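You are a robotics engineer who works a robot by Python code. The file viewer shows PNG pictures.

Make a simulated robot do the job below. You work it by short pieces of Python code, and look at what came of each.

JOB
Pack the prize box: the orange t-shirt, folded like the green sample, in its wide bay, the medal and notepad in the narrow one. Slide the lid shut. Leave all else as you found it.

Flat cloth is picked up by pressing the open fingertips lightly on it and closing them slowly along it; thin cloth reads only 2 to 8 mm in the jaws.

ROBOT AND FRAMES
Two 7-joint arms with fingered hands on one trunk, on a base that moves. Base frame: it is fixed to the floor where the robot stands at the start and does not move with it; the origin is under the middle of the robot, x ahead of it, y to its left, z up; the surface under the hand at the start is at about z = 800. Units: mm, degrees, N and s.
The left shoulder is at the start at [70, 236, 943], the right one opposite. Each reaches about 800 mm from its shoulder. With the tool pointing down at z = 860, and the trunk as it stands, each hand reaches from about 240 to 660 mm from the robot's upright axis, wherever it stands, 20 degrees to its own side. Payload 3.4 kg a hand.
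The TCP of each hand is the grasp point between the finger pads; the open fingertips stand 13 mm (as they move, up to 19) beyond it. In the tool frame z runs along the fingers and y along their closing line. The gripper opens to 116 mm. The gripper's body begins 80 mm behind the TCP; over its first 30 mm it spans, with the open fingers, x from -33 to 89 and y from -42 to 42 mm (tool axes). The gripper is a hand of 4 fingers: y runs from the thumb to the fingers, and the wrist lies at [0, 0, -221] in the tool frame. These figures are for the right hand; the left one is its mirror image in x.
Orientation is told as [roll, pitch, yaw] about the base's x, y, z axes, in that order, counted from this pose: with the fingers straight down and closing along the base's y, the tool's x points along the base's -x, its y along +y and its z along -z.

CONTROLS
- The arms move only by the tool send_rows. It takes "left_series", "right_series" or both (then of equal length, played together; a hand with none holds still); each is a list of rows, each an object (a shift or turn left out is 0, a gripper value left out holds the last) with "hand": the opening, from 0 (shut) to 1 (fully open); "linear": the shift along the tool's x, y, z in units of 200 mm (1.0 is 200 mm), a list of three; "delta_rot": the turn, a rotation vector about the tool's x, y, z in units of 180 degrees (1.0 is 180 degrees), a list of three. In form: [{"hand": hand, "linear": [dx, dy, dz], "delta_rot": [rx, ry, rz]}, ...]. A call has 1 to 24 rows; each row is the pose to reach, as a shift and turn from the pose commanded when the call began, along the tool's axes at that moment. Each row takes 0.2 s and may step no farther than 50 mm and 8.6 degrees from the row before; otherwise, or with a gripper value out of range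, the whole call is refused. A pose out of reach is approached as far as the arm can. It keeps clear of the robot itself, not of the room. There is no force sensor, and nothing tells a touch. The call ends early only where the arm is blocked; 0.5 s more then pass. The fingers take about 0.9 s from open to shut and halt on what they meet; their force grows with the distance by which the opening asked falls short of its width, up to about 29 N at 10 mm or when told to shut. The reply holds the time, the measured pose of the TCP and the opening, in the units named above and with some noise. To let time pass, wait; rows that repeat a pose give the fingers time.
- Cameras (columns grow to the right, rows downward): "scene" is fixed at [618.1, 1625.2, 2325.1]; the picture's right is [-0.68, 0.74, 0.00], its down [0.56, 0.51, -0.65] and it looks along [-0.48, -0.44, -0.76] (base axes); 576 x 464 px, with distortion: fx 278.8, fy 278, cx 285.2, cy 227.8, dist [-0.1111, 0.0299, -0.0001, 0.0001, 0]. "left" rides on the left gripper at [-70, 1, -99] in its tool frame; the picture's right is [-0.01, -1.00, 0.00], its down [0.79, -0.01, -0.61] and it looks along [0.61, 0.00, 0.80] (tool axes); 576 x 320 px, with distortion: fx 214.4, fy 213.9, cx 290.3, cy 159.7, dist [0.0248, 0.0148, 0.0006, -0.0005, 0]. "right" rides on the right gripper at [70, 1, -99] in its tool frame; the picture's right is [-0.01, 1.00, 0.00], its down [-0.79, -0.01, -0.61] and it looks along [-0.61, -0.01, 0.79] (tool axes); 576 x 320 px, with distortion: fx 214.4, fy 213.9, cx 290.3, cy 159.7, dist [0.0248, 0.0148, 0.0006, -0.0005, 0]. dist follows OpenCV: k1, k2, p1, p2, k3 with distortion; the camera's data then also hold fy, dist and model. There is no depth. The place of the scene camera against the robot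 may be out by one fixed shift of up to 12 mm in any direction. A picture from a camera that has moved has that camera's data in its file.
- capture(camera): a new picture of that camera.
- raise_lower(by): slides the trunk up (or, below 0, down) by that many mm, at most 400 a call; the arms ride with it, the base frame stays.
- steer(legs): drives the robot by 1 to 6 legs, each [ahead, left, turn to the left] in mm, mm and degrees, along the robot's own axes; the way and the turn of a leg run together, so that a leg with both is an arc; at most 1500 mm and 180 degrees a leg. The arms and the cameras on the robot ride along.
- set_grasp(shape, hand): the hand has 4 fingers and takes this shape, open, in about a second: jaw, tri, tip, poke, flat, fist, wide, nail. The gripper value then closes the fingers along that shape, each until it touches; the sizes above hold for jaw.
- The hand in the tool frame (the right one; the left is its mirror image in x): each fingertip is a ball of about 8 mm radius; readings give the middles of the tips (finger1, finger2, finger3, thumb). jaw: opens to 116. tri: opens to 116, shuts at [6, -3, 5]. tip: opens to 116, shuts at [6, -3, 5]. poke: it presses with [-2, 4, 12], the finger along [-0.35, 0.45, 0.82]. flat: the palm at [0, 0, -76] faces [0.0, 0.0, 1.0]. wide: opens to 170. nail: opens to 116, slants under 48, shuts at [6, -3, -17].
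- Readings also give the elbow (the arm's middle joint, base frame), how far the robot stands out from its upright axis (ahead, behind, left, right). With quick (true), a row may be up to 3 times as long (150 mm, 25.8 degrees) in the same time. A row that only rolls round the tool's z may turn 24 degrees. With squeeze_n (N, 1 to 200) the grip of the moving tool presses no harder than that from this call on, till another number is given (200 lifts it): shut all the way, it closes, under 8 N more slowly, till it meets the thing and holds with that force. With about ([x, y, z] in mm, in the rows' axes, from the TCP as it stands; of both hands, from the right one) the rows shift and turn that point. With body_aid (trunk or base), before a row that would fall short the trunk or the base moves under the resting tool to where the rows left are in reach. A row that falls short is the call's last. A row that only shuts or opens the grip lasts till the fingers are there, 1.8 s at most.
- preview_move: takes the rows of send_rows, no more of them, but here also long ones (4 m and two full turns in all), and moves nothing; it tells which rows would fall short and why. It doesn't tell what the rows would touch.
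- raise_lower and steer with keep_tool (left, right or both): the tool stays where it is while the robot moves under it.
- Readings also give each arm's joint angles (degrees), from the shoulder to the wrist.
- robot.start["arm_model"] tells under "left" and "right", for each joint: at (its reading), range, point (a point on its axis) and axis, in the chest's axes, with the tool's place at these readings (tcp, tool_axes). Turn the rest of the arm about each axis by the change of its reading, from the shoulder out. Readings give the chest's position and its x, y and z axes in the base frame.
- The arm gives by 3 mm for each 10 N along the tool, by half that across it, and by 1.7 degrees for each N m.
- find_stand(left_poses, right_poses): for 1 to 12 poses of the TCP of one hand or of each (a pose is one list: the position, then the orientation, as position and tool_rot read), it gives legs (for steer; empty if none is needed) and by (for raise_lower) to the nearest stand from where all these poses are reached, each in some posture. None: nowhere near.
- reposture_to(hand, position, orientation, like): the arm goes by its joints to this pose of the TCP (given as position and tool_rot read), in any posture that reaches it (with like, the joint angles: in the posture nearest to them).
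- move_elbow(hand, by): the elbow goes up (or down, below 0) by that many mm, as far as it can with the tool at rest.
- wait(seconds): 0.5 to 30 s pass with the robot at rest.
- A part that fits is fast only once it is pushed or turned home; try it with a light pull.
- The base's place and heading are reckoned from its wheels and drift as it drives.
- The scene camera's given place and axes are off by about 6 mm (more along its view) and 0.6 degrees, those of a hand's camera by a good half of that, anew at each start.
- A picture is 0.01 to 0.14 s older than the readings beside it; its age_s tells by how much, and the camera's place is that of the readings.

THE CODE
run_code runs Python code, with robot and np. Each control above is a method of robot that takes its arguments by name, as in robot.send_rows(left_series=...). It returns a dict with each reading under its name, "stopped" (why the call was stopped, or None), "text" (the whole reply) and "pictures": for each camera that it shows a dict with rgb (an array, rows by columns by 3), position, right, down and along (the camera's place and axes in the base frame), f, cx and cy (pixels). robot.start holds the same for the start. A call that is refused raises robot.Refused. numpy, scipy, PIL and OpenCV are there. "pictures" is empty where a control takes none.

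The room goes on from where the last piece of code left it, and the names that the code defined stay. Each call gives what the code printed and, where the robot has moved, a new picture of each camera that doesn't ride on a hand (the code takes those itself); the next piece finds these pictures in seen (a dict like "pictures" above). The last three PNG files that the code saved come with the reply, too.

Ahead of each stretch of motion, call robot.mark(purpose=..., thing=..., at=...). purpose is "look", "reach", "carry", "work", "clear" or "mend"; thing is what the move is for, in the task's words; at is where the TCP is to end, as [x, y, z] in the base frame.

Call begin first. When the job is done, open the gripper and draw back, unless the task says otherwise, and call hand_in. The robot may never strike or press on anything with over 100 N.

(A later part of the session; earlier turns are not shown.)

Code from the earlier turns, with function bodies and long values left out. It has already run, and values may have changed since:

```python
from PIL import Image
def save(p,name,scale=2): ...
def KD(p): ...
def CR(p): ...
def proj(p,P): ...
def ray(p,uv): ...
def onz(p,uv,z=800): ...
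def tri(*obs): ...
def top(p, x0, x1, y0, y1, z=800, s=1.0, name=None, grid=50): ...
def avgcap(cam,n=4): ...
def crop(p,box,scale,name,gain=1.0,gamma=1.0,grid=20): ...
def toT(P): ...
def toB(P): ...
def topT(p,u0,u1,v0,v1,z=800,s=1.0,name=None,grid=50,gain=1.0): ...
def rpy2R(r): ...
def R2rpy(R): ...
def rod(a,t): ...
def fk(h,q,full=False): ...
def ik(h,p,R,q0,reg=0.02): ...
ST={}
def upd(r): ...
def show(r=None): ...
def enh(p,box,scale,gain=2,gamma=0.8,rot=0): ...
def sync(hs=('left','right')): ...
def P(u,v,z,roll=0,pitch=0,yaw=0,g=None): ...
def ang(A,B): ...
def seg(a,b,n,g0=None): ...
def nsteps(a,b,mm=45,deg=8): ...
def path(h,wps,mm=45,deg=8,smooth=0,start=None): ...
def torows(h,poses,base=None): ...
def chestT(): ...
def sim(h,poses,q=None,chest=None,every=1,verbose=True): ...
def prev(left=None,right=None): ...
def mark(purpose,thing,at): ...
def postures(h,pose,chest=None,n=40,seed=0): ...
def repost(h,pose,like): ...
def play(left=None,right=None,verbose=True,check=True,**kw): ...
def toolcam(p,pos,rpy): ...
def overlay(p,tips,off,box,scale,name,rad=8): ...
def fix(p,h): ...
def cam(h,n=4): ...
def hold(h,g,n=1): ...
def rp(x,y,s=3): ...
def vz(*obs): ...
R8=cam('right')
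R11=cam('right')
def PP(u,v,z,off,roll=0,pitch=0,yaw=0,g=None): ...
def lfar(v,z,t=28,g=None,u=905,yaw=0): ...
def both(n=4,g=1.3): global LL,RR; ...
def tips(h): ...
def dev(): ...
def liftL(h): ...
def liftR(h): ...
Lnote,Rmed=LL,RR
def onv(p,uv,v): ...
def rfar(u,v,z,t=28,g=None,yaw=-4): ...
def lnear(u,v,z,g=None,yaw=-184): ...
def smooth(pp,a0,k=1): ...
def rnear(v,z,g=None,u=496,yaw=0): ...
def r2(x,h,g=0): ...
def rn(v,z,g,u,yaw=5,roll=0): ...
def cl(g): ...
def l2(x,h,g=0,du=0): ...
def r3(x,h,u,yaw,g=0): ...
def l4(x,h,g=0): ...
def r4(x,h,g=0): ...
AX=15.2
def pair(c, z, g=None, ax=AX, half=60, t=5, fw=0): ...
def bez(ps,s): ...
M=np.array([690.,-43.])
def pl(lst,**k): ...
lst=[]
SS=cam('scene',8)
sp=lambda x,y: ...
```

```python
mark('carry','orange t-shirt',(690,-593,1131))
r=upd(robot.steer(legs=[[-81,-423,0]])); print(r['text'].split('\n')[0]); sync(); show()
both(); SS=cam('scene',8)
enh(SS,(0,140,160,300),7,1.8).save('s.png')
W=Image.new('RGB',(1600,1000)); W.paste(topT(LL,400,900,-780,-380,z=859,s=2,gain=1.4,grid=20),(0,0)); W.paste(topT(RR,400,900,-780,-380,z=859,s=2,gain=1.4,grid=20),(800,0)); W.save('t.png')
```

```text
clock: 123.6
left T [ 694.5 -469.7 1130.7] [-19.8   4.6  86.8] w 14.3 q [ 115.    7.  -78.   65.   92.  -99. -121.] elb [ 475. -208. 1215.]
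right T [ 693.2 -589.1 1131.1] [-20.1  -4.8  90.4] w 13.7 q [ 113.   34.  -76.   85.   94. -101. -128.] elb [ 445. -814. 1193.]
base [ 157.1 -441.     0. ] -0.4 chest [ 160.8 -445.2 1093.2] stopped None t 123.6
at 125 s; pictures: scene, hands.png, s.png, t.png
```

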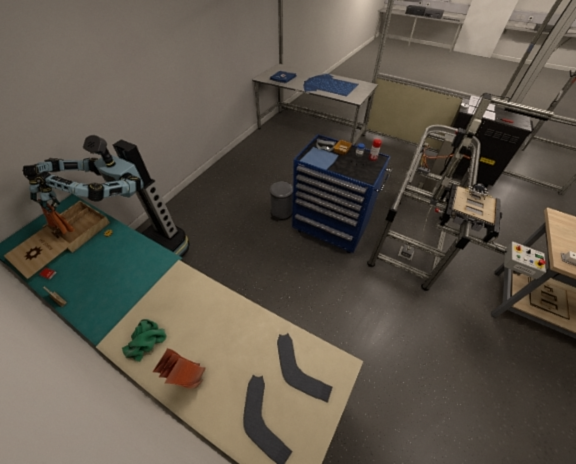

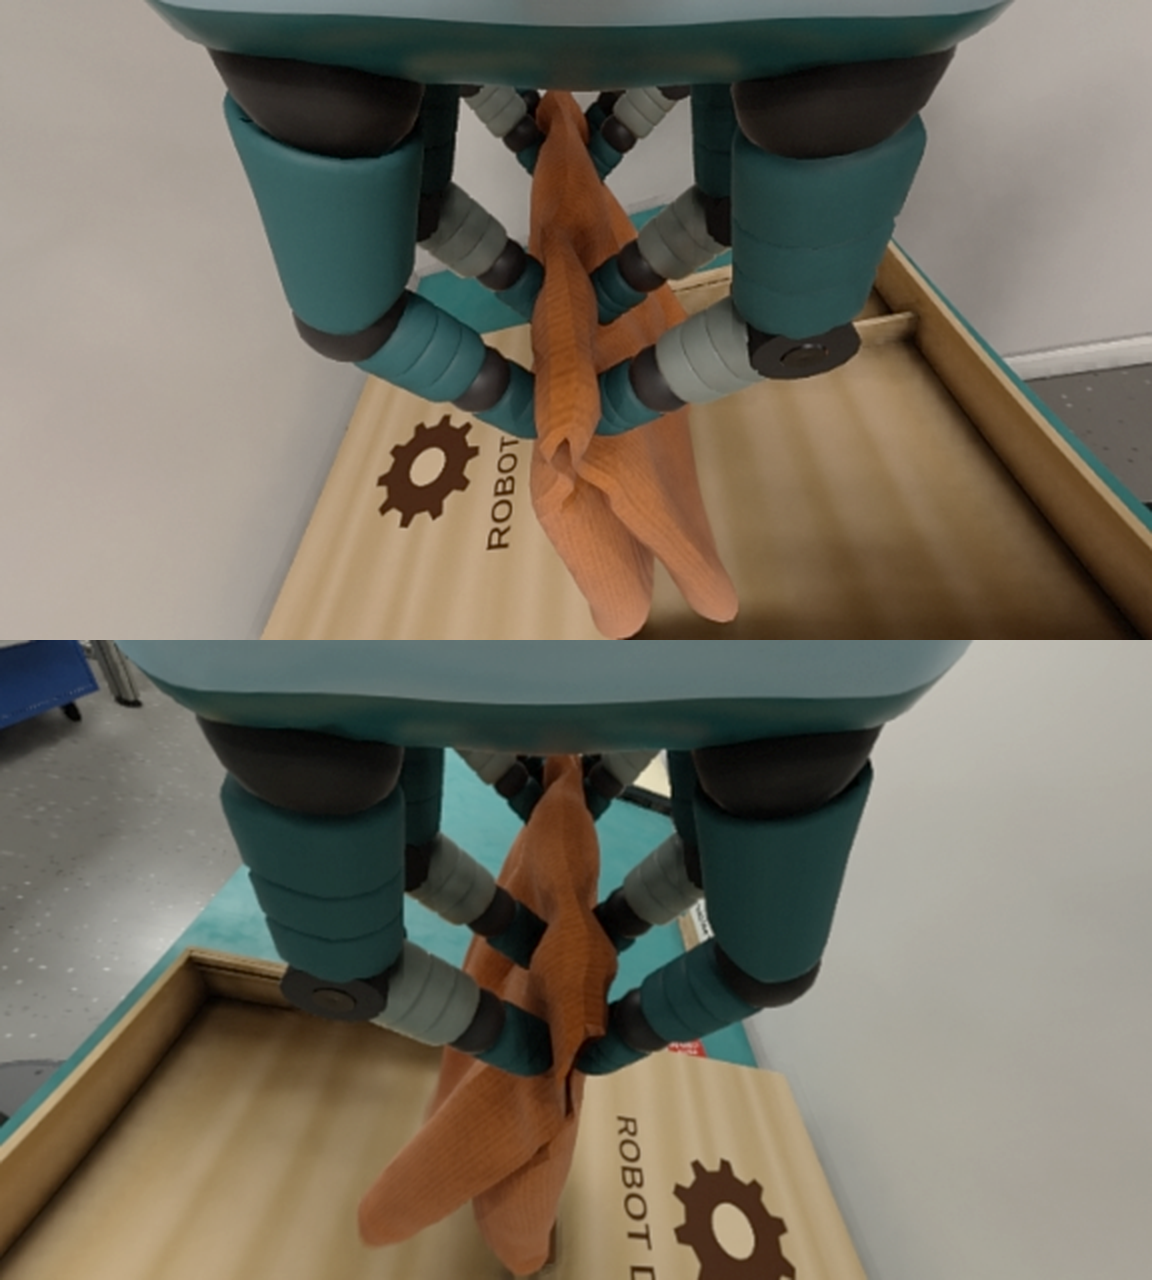

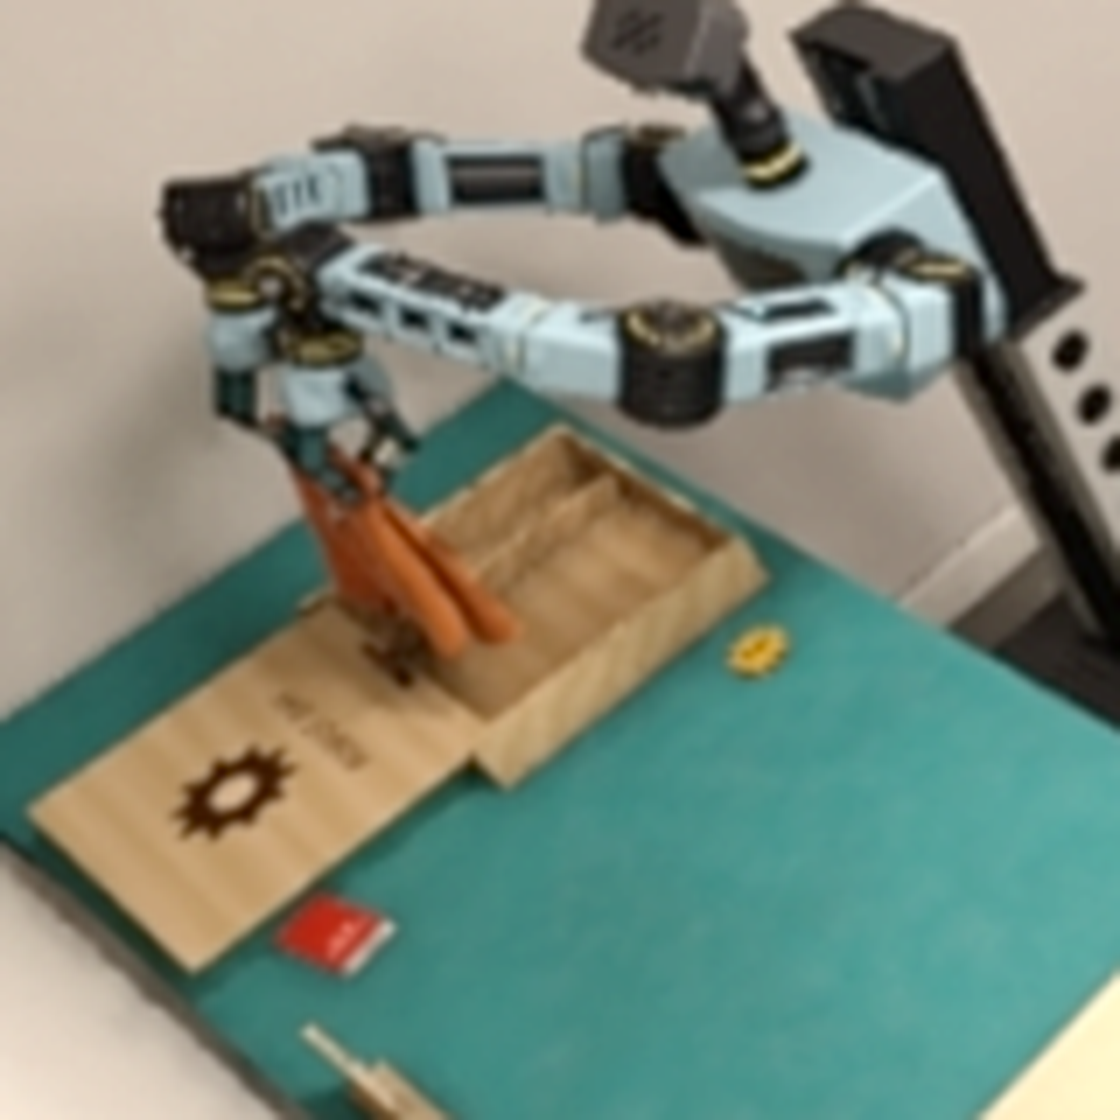

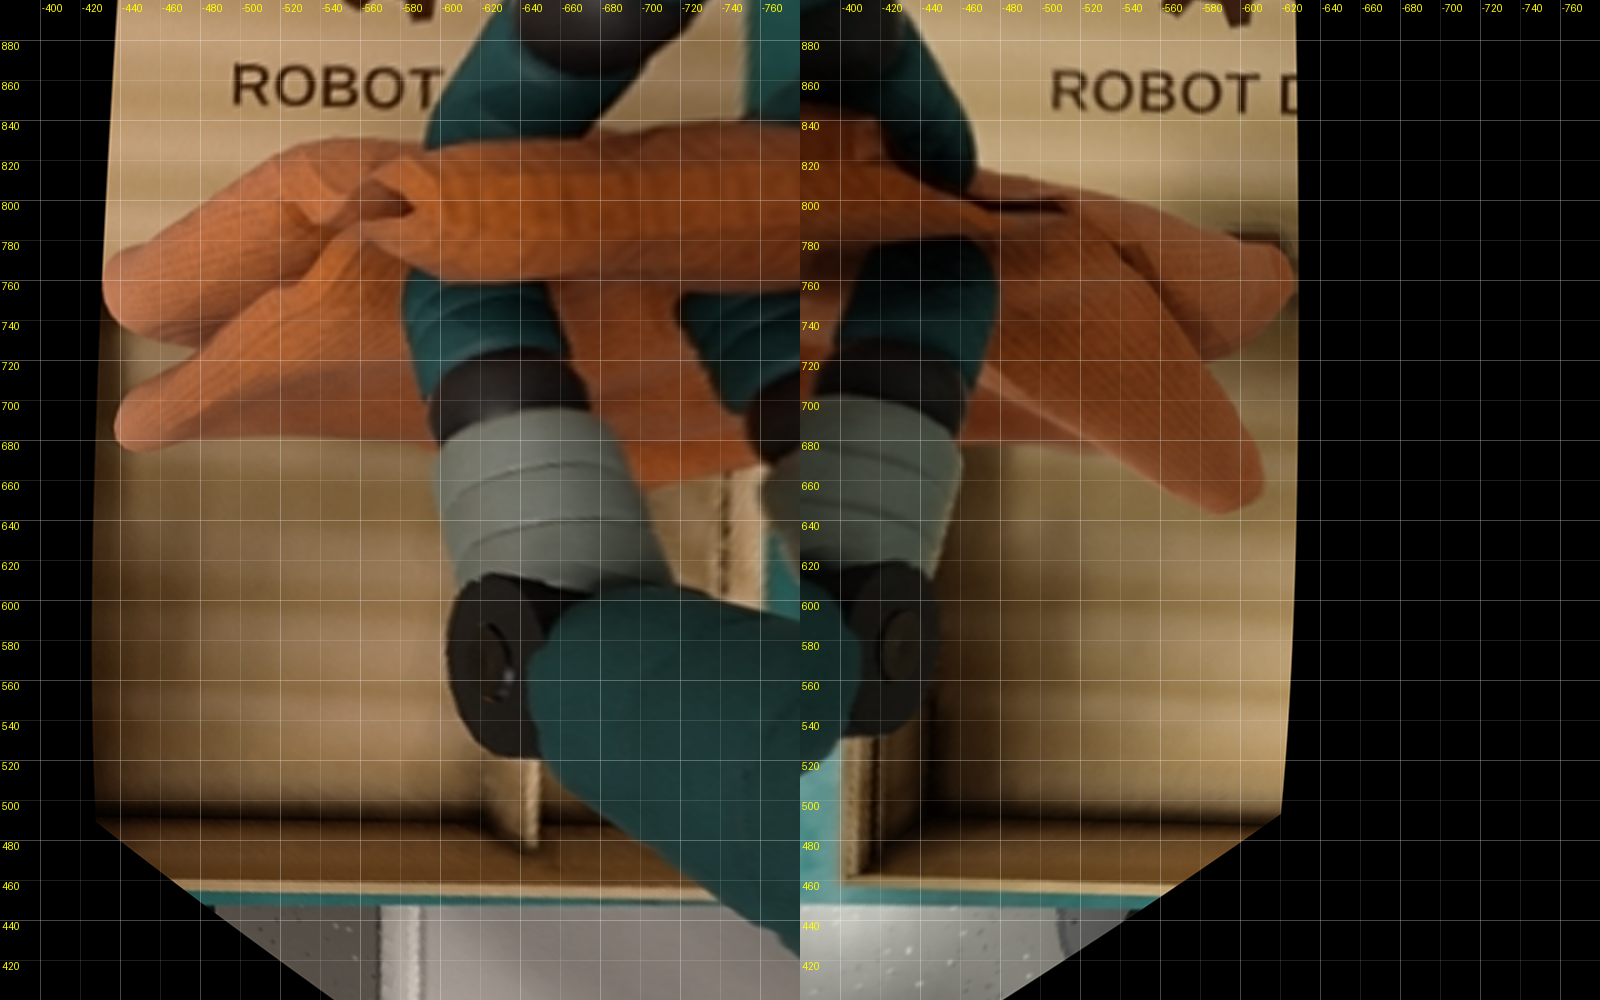

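```python
mark('carry','orange t-shirt',(535,-596,850))
def pb(u,z,g=0,fw=20,v=-536,half=60): return pair((u,v),z,g,ax=-1,fw=fw,half=half)
pl([pb(u,z) for u,z in((690,1120),(684,1104),(680,1082),(680,1060),(680,1040),(681,1026),(682,1020))])
both(); SS=cam('scene',8); enh(SS,(10,170,130,290),9,1.8).save('s.png')
```

```text
left T [ 681.  -476.1 1024. ] [-20.    4.8  87.3] w 14.3 q [ 105.   13.  -84.   84.   87.  -90. -110.] elb [ 492. -177. 1169.]
right T [ 678.6 -596.4 1024.5] [-20.1  -4.8  90.6] w 13.7 q [ 101.   44.  -79.  103.   87.  -92. -121.] elb [ 434. -854. 1142.]
base [ 157.1 -441.     0. ] -0.4 chest [ 160.6 -445.7 1093.5] stopped None t 126.6
at 128 s; pictures: scene, hands.png, s.png
```

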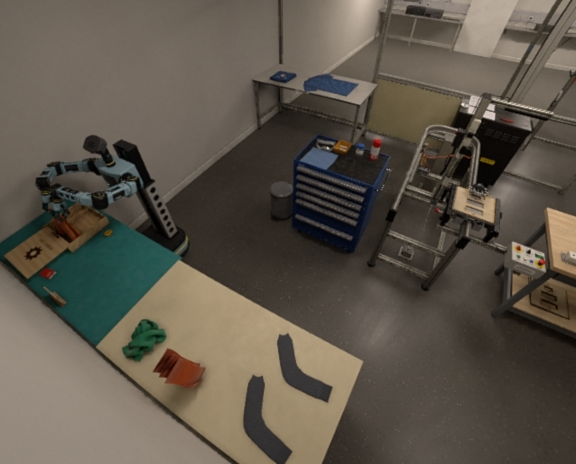

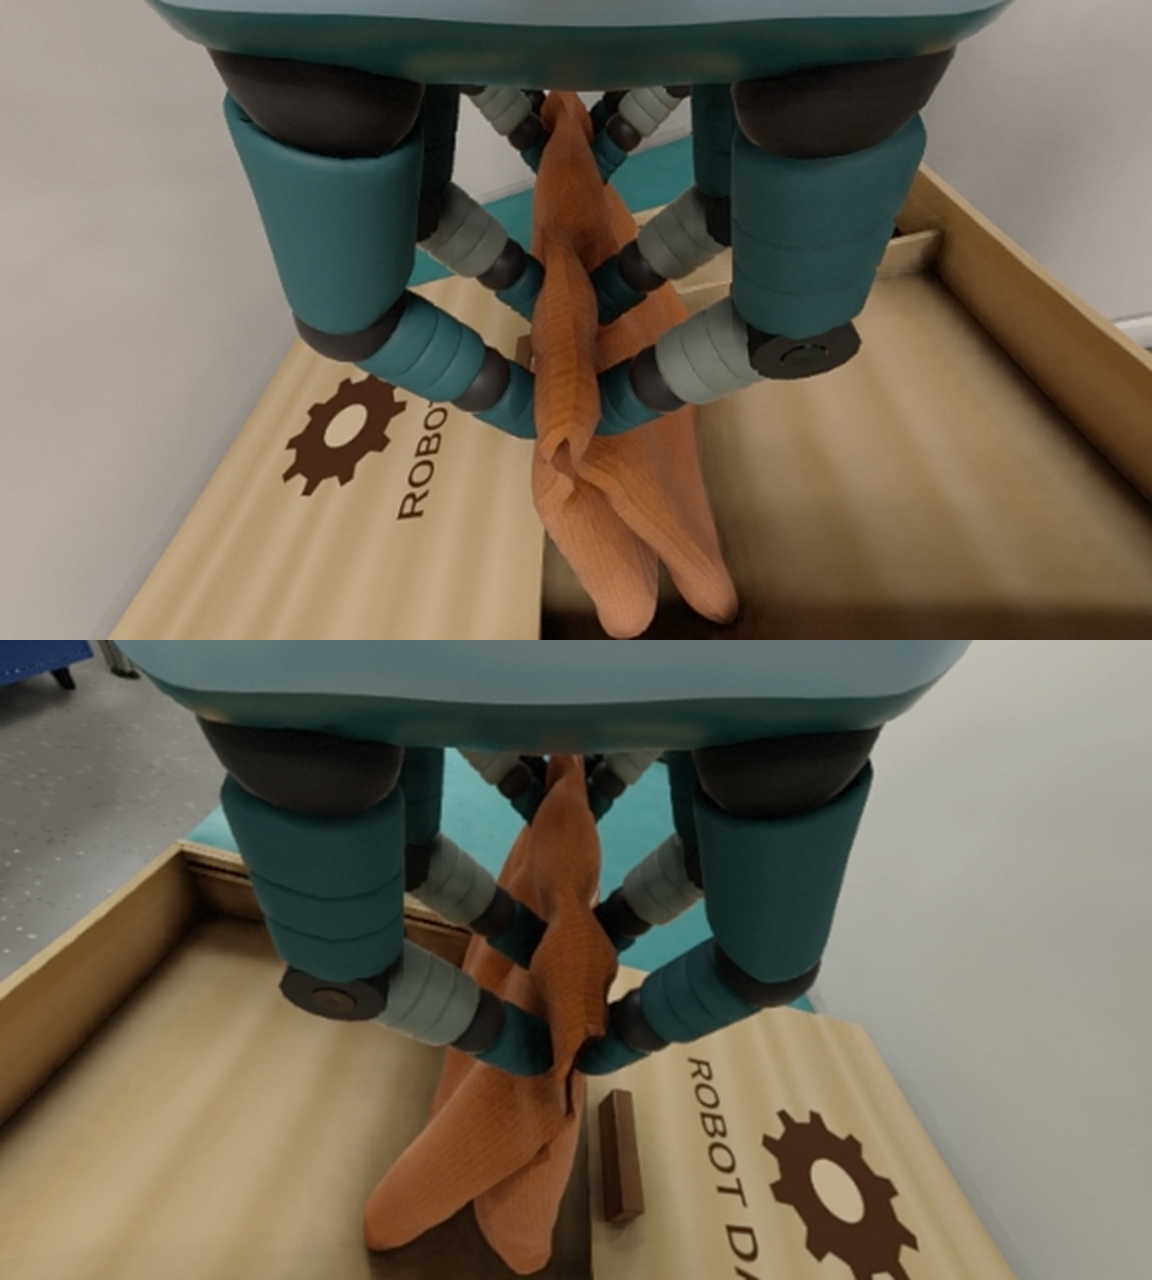

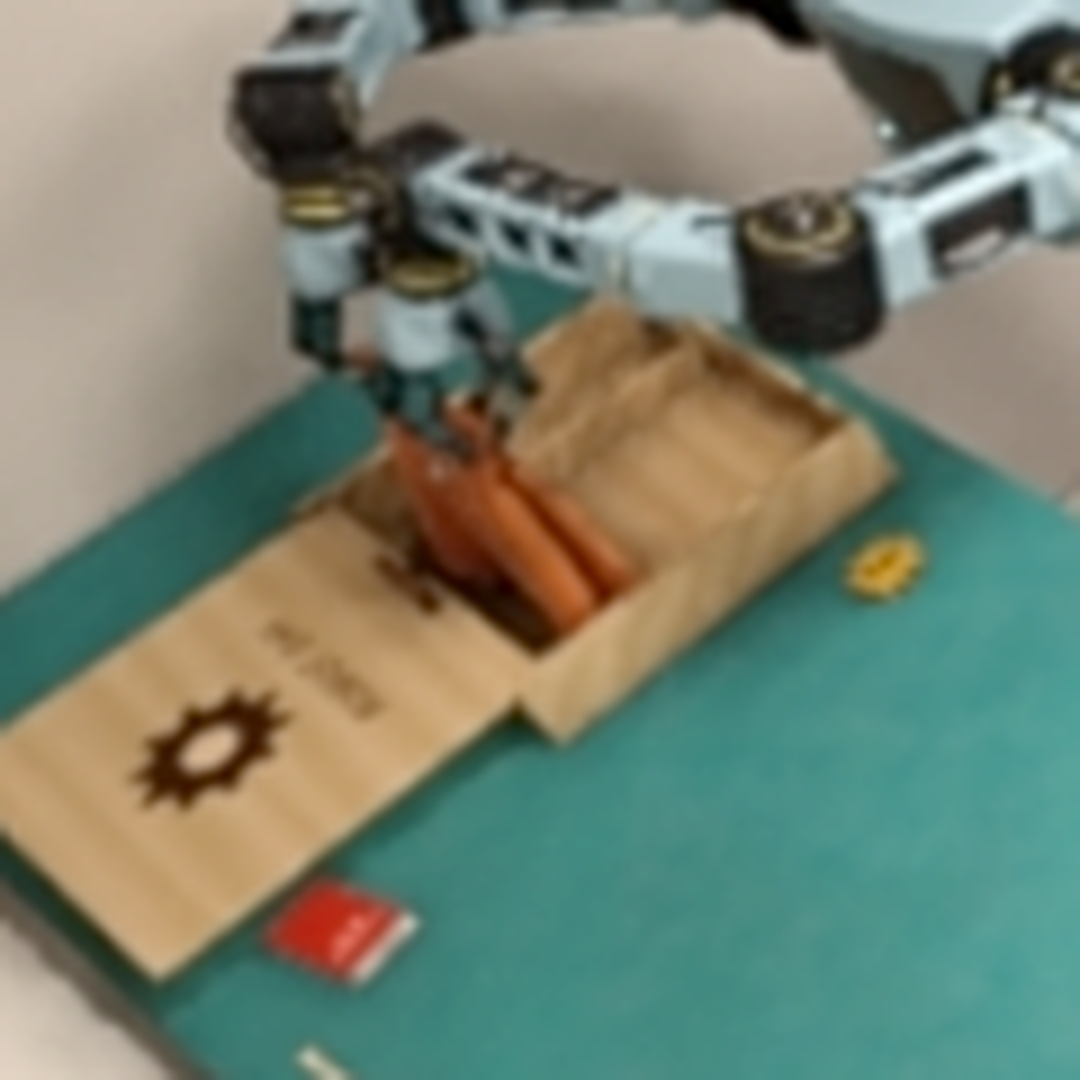

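```python
pl([pb(u,z) for u,z in((688,1024),(702,1025),(718,1025),(734,1025),(748,1024),(758,1024),(762,1024))])
both(); SS=cam('scene',8); enh(SS,(10,170,130,290),9,1.8).save('s.png')
W=Image.new('RGB',(1200,800)); W.paste(topT(LL,620,820,-680,-380,z=815,s=2,gain=1.8,grid=20),(0,0)); W.paste(topT(RR,620,820,-680,-380,z=815,s=2,gain=1.8,grid=20),(600,0)); W.paste(topT(LL,620,820,-680,-380,z=855,s=2,gain=1.8,grid=20),(0,400)); W.paste(topT(RR,620,820,-680,-380,z=855,s=2,gain=1.8,grid=20),(600,400)); W.save('t.png')
```

```text
left T [ 761.4 -475.8 1028.2] [-19.9   4.8  87.3] w 14.3 q [ 104.    3.  -84.   57.   85.  -88. -127.] elb [ 495. -225. 1163.]
right T [ 758.9 -596.6 1028. ] [-20.   -4.8  90.6] w 13.7 q [ 101.   33.  -81.   79.   85.  -89. -134.] elb [ 463. -809. 1147.]
base [ 157.1 -441.     0. ] -0.4 chest [ 161.1 -445.6 1093.6] stopped None t 129.7
at 131 s; pictures: scene, hands.png, s.png, t.png
```

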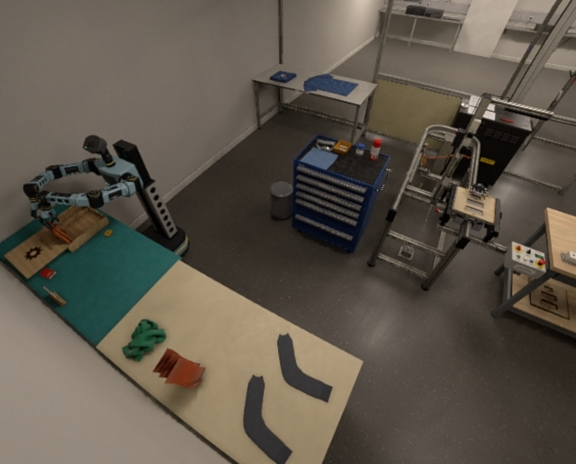

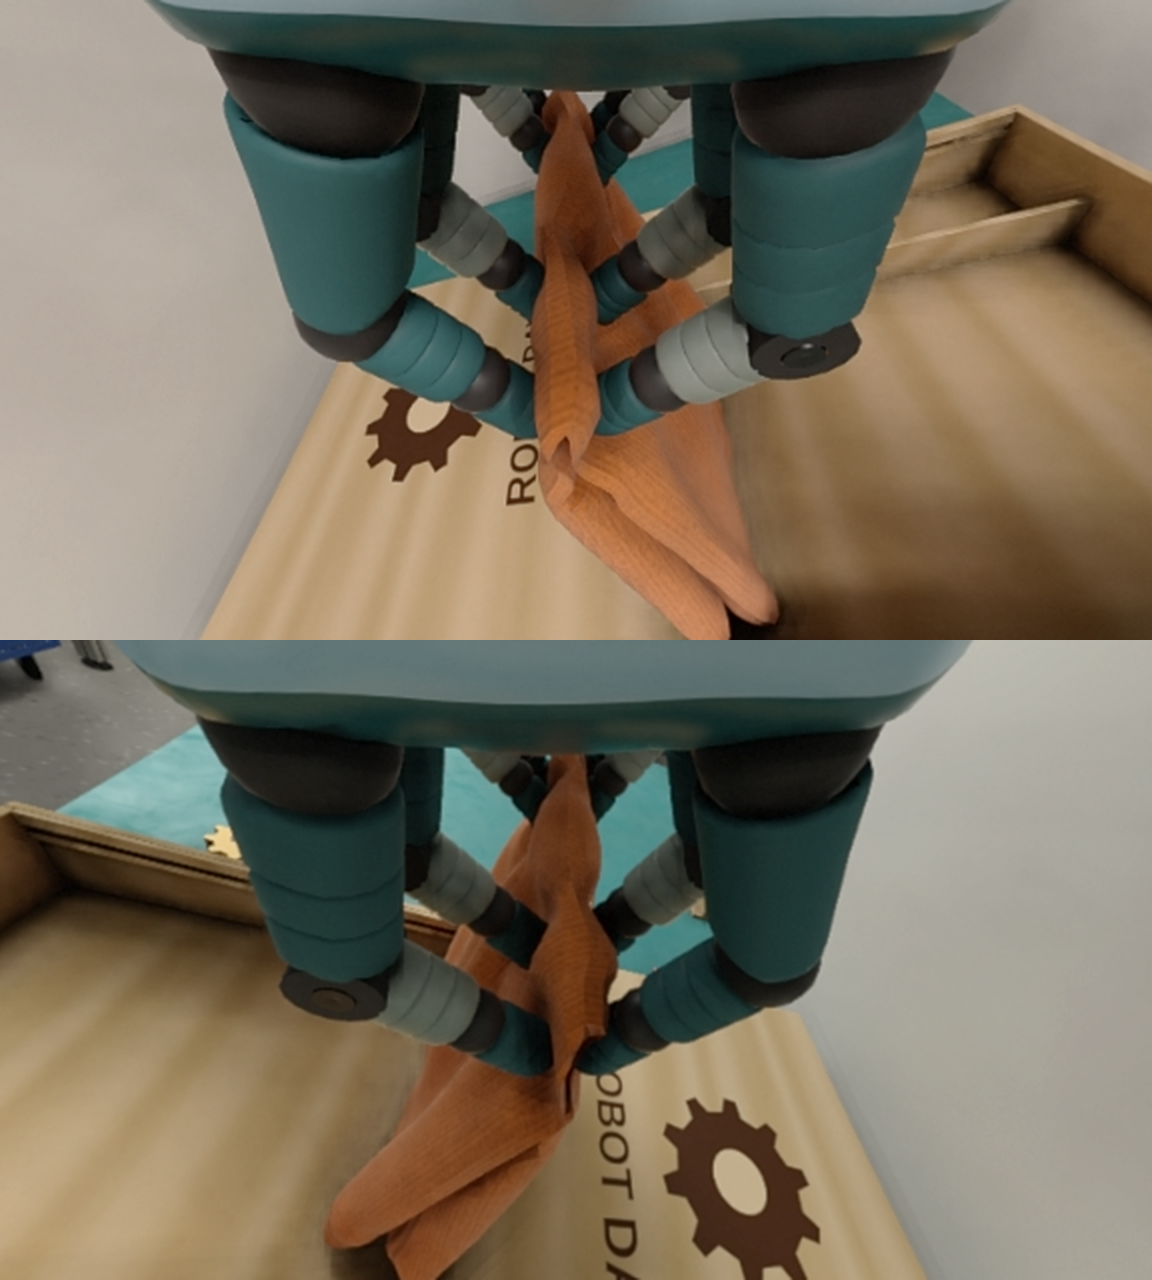

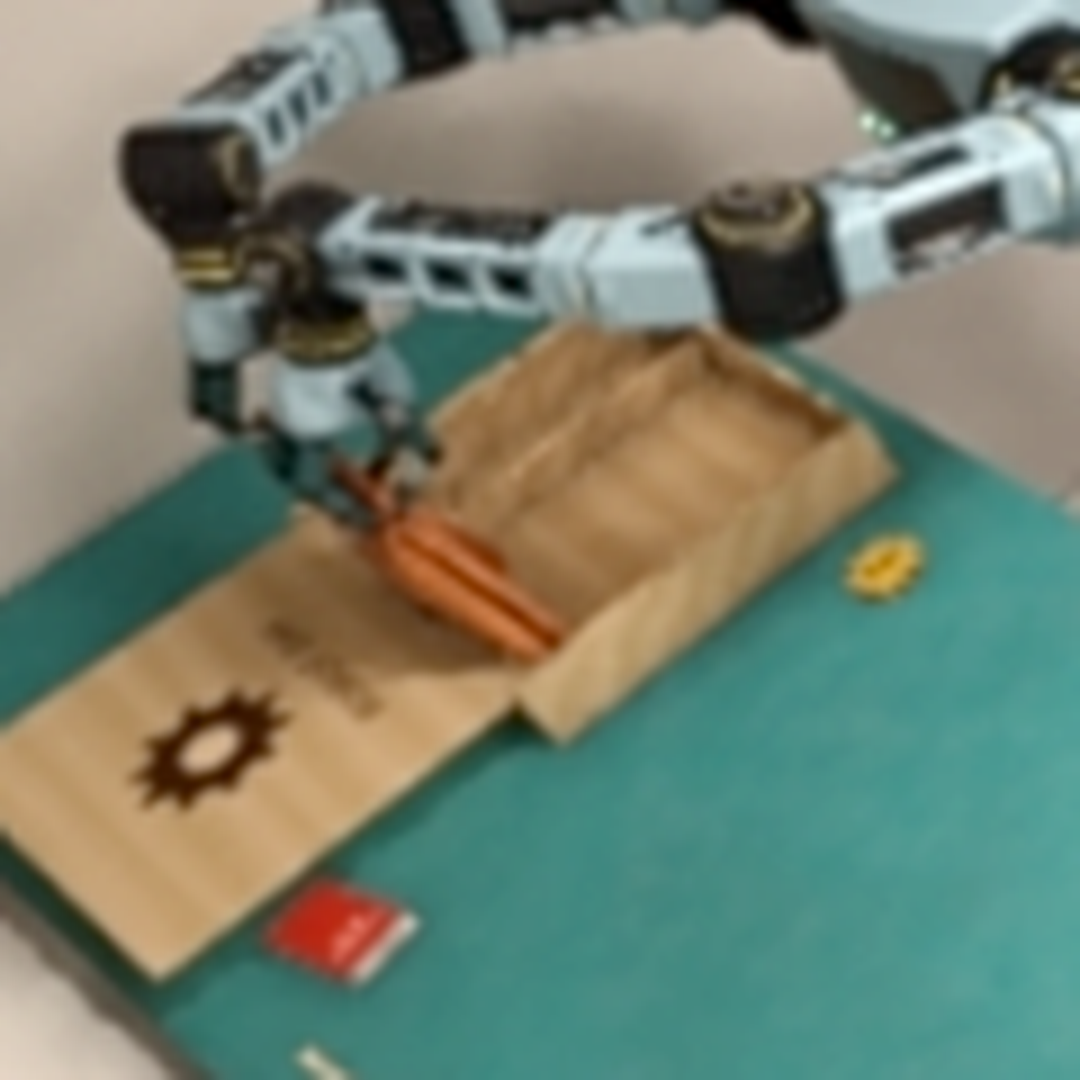

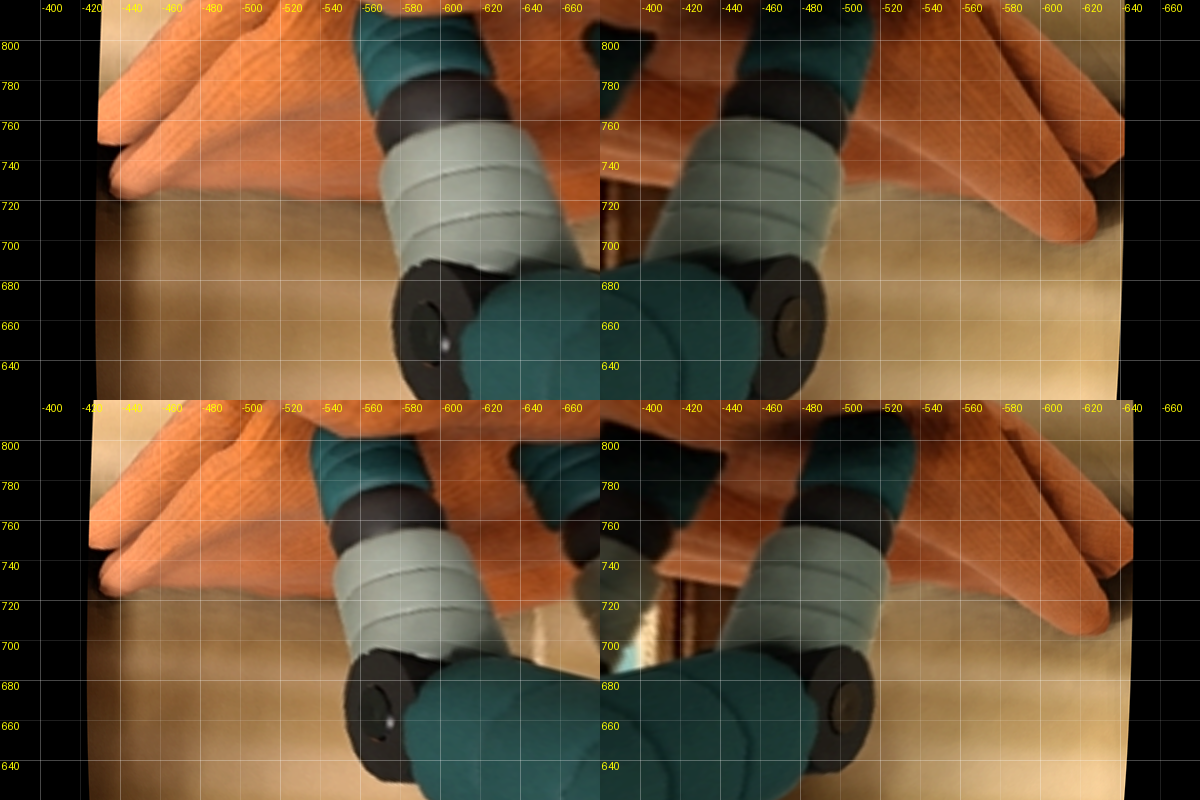

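```python
seq=[(758,1016,20),(748,1011,20),(733,1009,20),(714,1004,20),(692,995,20),(668,981,20),(644,963,20),(620,942,18),(598,920,15),(578,898,12),(561,878,8),(548,862,4),(540,851,1),(536,846,0)]
lst=[pb(u,z,0,fw) for u,z,fw in seq]
sim('left',[a[0] for a in lst],every=13); sim('right',[a[1] for a in lst],every=13)
pl(lst); dev()
both(); SS=cam('scene',8); enh(SS,(10,170,130,290),9,1.8).save('s.png')
W=Image.new('RGB',(1500,900)); W.paste(topT(LL,440,800,-680,-380,z=825,s=2.5,gain=1.8,grid=20),(0,0)); W.paste(topT(RR,440,800,-680,-380,z=825,s=2.5,gain=1.8,grid=20),(750,0)); W.save('t.png')
```

```text
left 0 [ 758. -476. 1020.] [ 103.    4.  -84.   59.   84.  -87. -126.] 0.0 0.0 elb [ 498. -223. 1159.]
left 13 [ 537. -476.  850.] [ 87.  18. -91. 106.  87. -84. -93.] 0.0 0.0 elb [ 499. -154. 1080.]
right 0 [ 755. -596. 1020.] [ 101.   33.  -81.   81.   85.  -89. -133.] 0.0 0.0 elb [ 464. -812. 1142.]
right 13 [ 535. -596.  850.] [  85.   55.  -89.  126.   87.  -84. -109.] 0.0 0.0 elb [ 405. -892. 1078.]
left T [ 536.8 -476.   850.6] [ 0.   4.8 89.1] w 14.0 q [ 88.  18. -92. 106.  88. -83. -92.] elb [ 498. -154. 1084.]
right T [ 534.4 -597.   850.1] [ 0.  -5.1 88.9] w 13.7 q [  86.   55.  -90.  126.   88.  -84. -109.] elb [ 402. -891. 1081.]
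base [ 157.1 -441.     0. ] -0.4 chest [ 160.  -445.8 1092.9] stopped None t 137.8
left dev [-0.3 -0.4  0.1] w 14.0 tips [[527.1, -457.7, 846.8], [528.8, -495.1, 850.7], [545.6, -494.9, 850.5], [546.8, -457.4, 847.5]]
right dev [-0.5 -0.6 -0.4] w 13.7 tips [[526.4, -615.4, 847.1], [525.5, -577.4, 848.0], [543.2, -578.0, 848.6], [543.5, -615.2, 846.4]]
at 139 s; pictures: scene, hands.png, s.png, t.png
```

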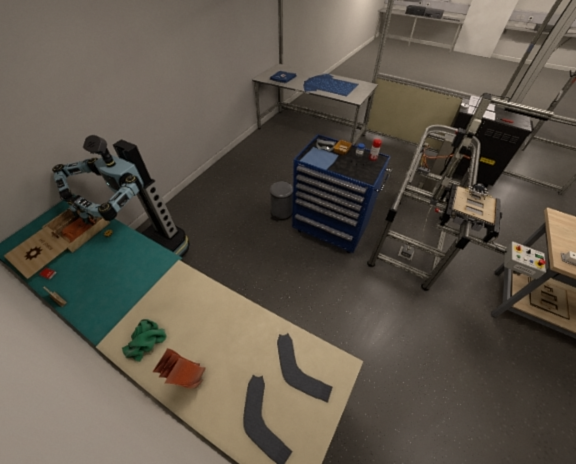

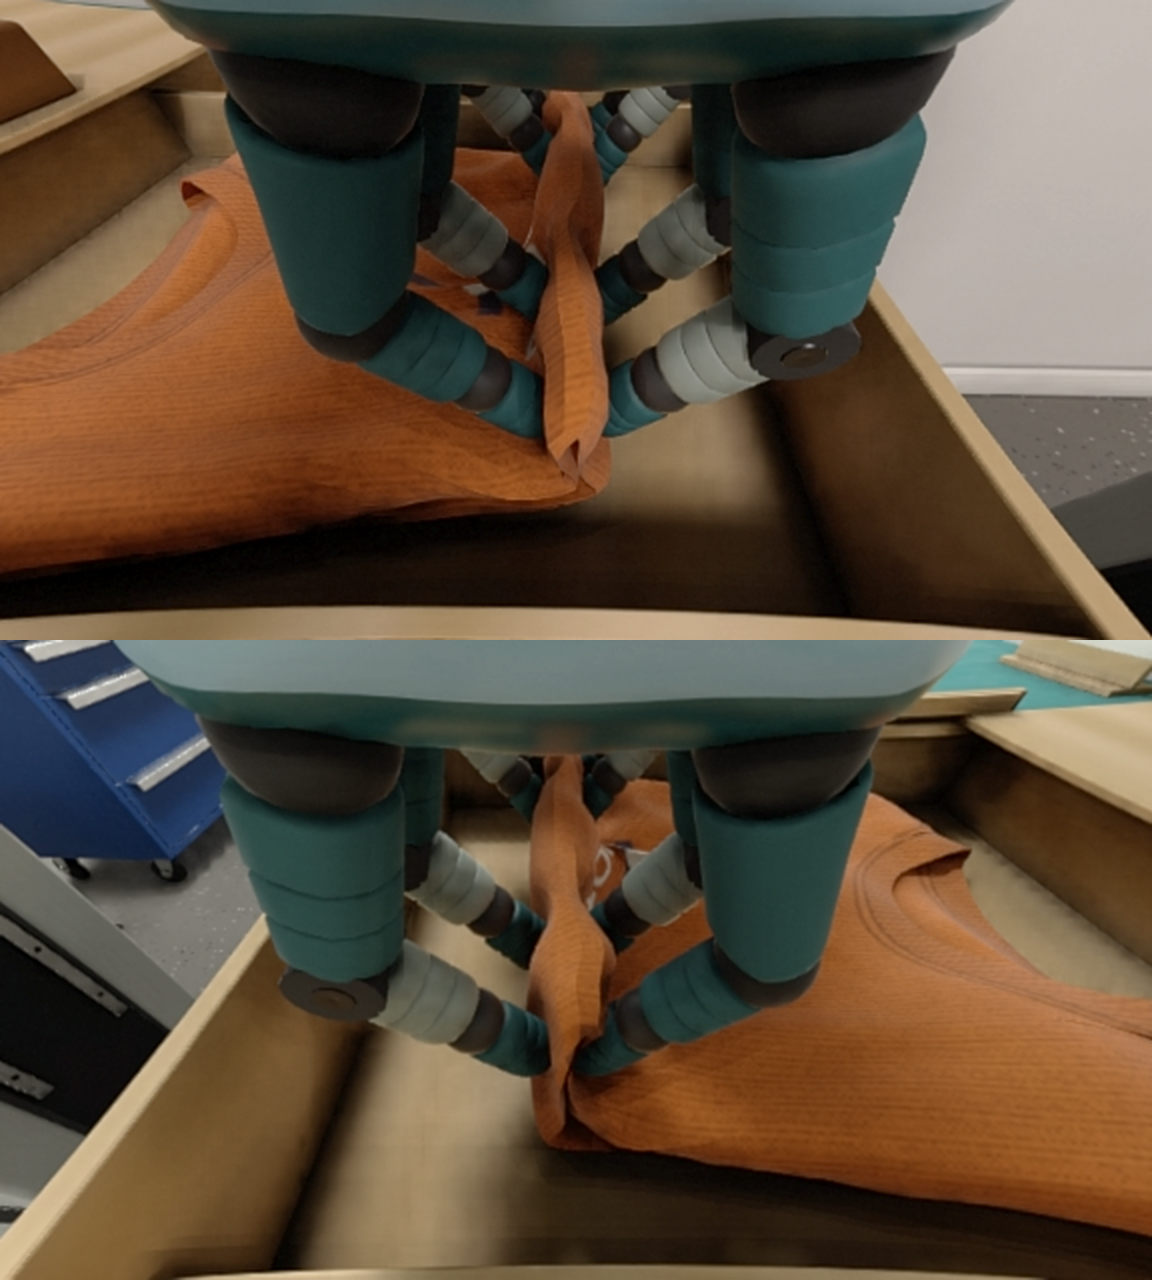

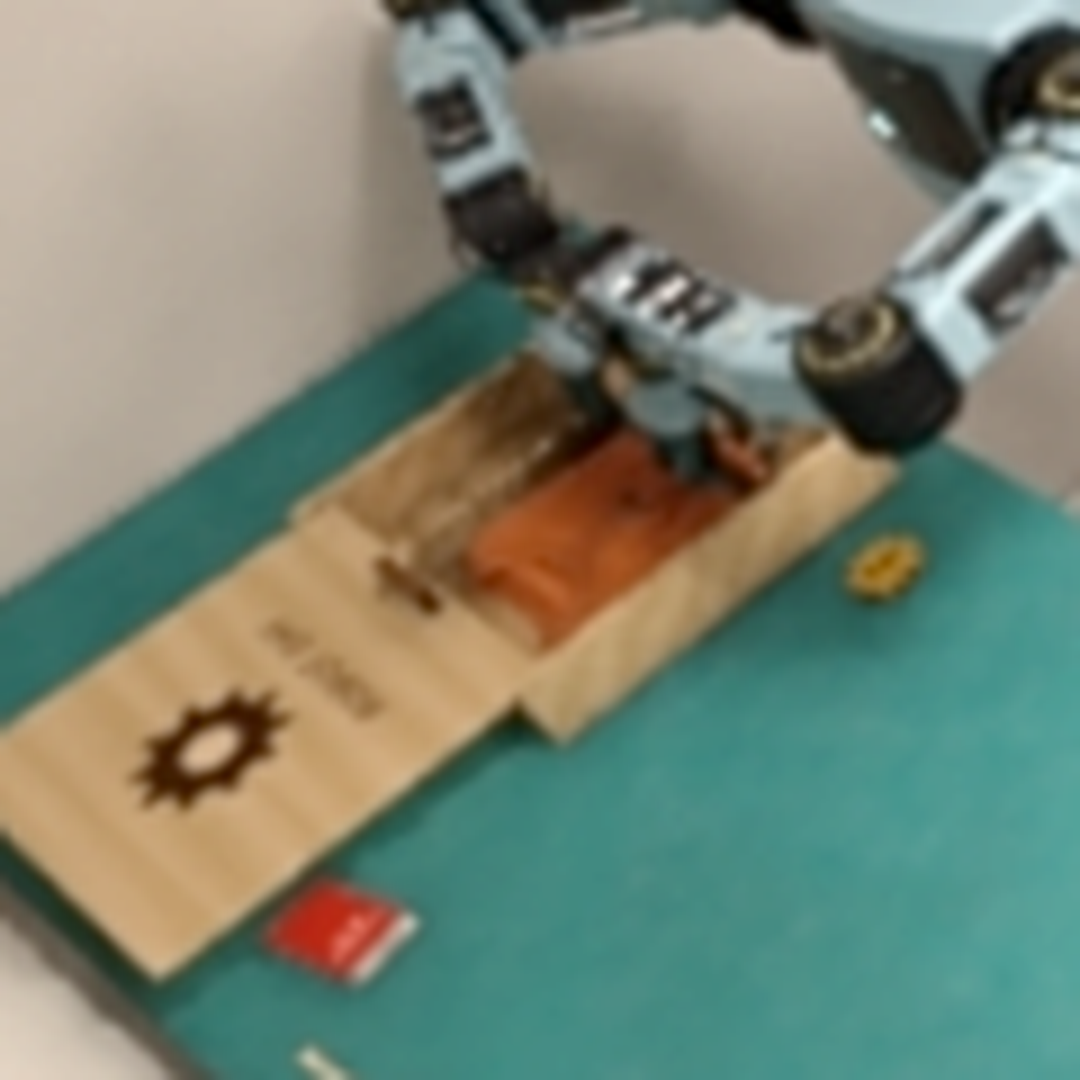

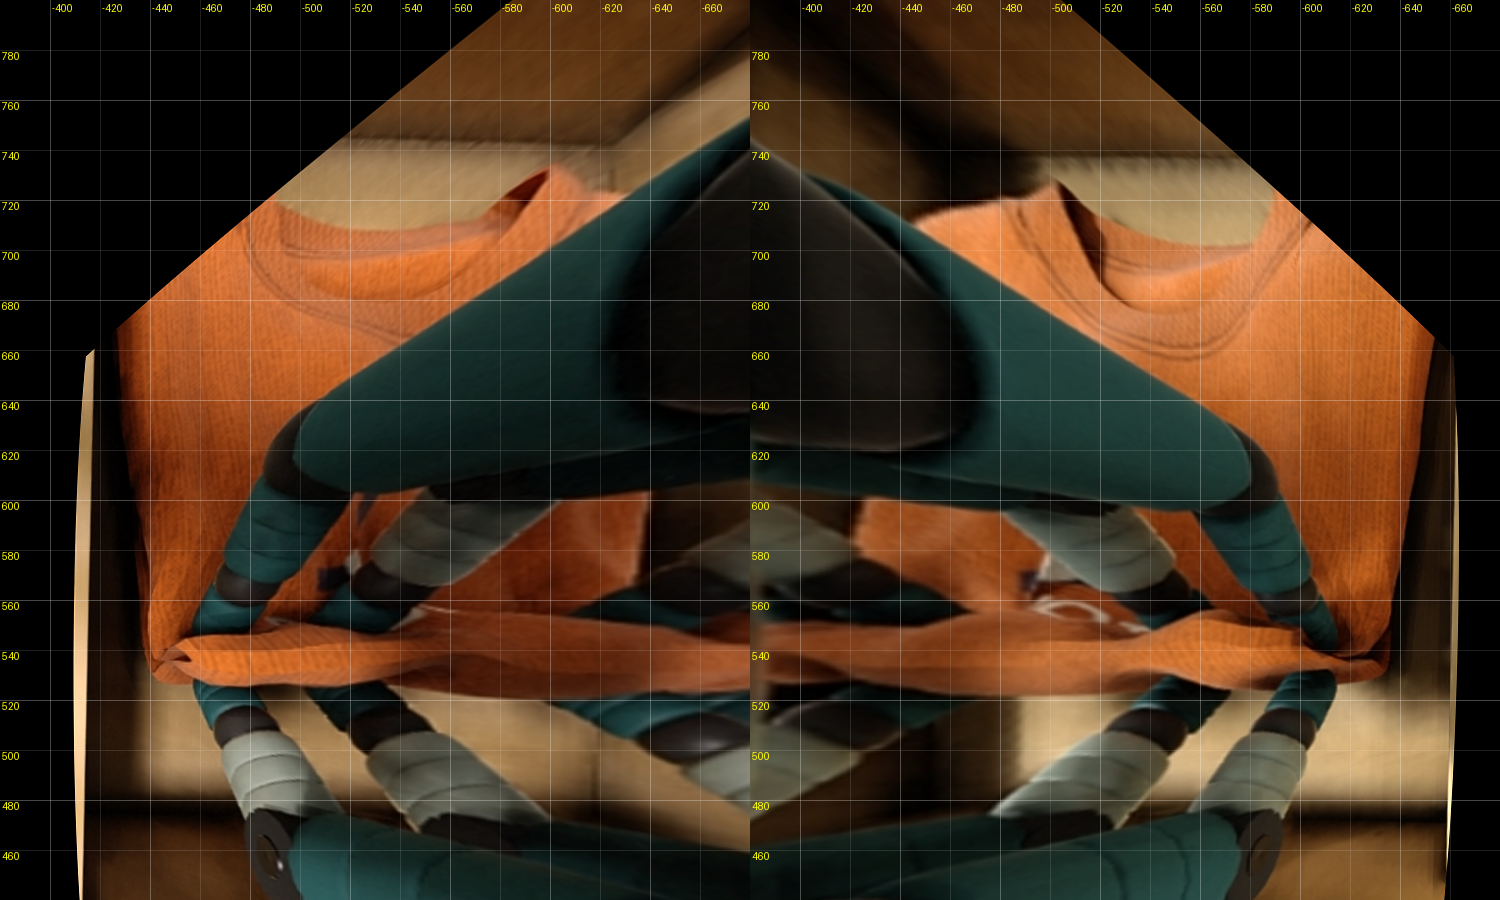

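```python
mark('clear','orange t-shirt',(560,-610,960))
seq=[(534,844,0,-5),(532,843,0.08,-10),(528,844,0.16,-14),(521,846,0.22,-18),(513,850,0.22,-20),(507,859,0.22,-20),(503,876,0.26,-17),(505,900,0.35,-12)]
lst=[pb(u,z,g,fw) for u,z,g,fw in seq]+[pb(520,928,0.5,-6,half=66),pb(545,950,0.7,0,half=75),pb(570,960,0.85,0,half=85)]
pl(lst); both(); SS=cam('scene',8); enh(SS,(10,170,130,290),9,1.8).save('s.png')
W=Image.new('RGB',(1500,900)); W.paste(topT(LL,440,800,-680,-380,z=828,s=2.5,gain=1.8,grid=20),(0,0)); W.paste(topT(RR,440,800,-680,-380,z=828,s=2.5,gain=1.8,grid=20),(750,0)); W.save('t.png')
```

```text
left T [ 571.  -450.7  964.6] [ 0.   4.9 89.1] w 98.0 q [  98.   21.  -83.  100.  100.  -94. -100.] elb [ 492. -140. 1135.]
right T [ 568.2 -621.6  964.9] [-0.1 -4.9 89. ] w 98.8 q [  97.   54.  -80.  116.  102.  -97. -116.] elb [ 403. -889. 1119.]
base [ 157.1 -441.     0. ] -0.4 chest [ 160.  -445.7 1092.8] stopped None t 141.9
at 142 s; pictures: scene, hands.png, s.png, t.png
```

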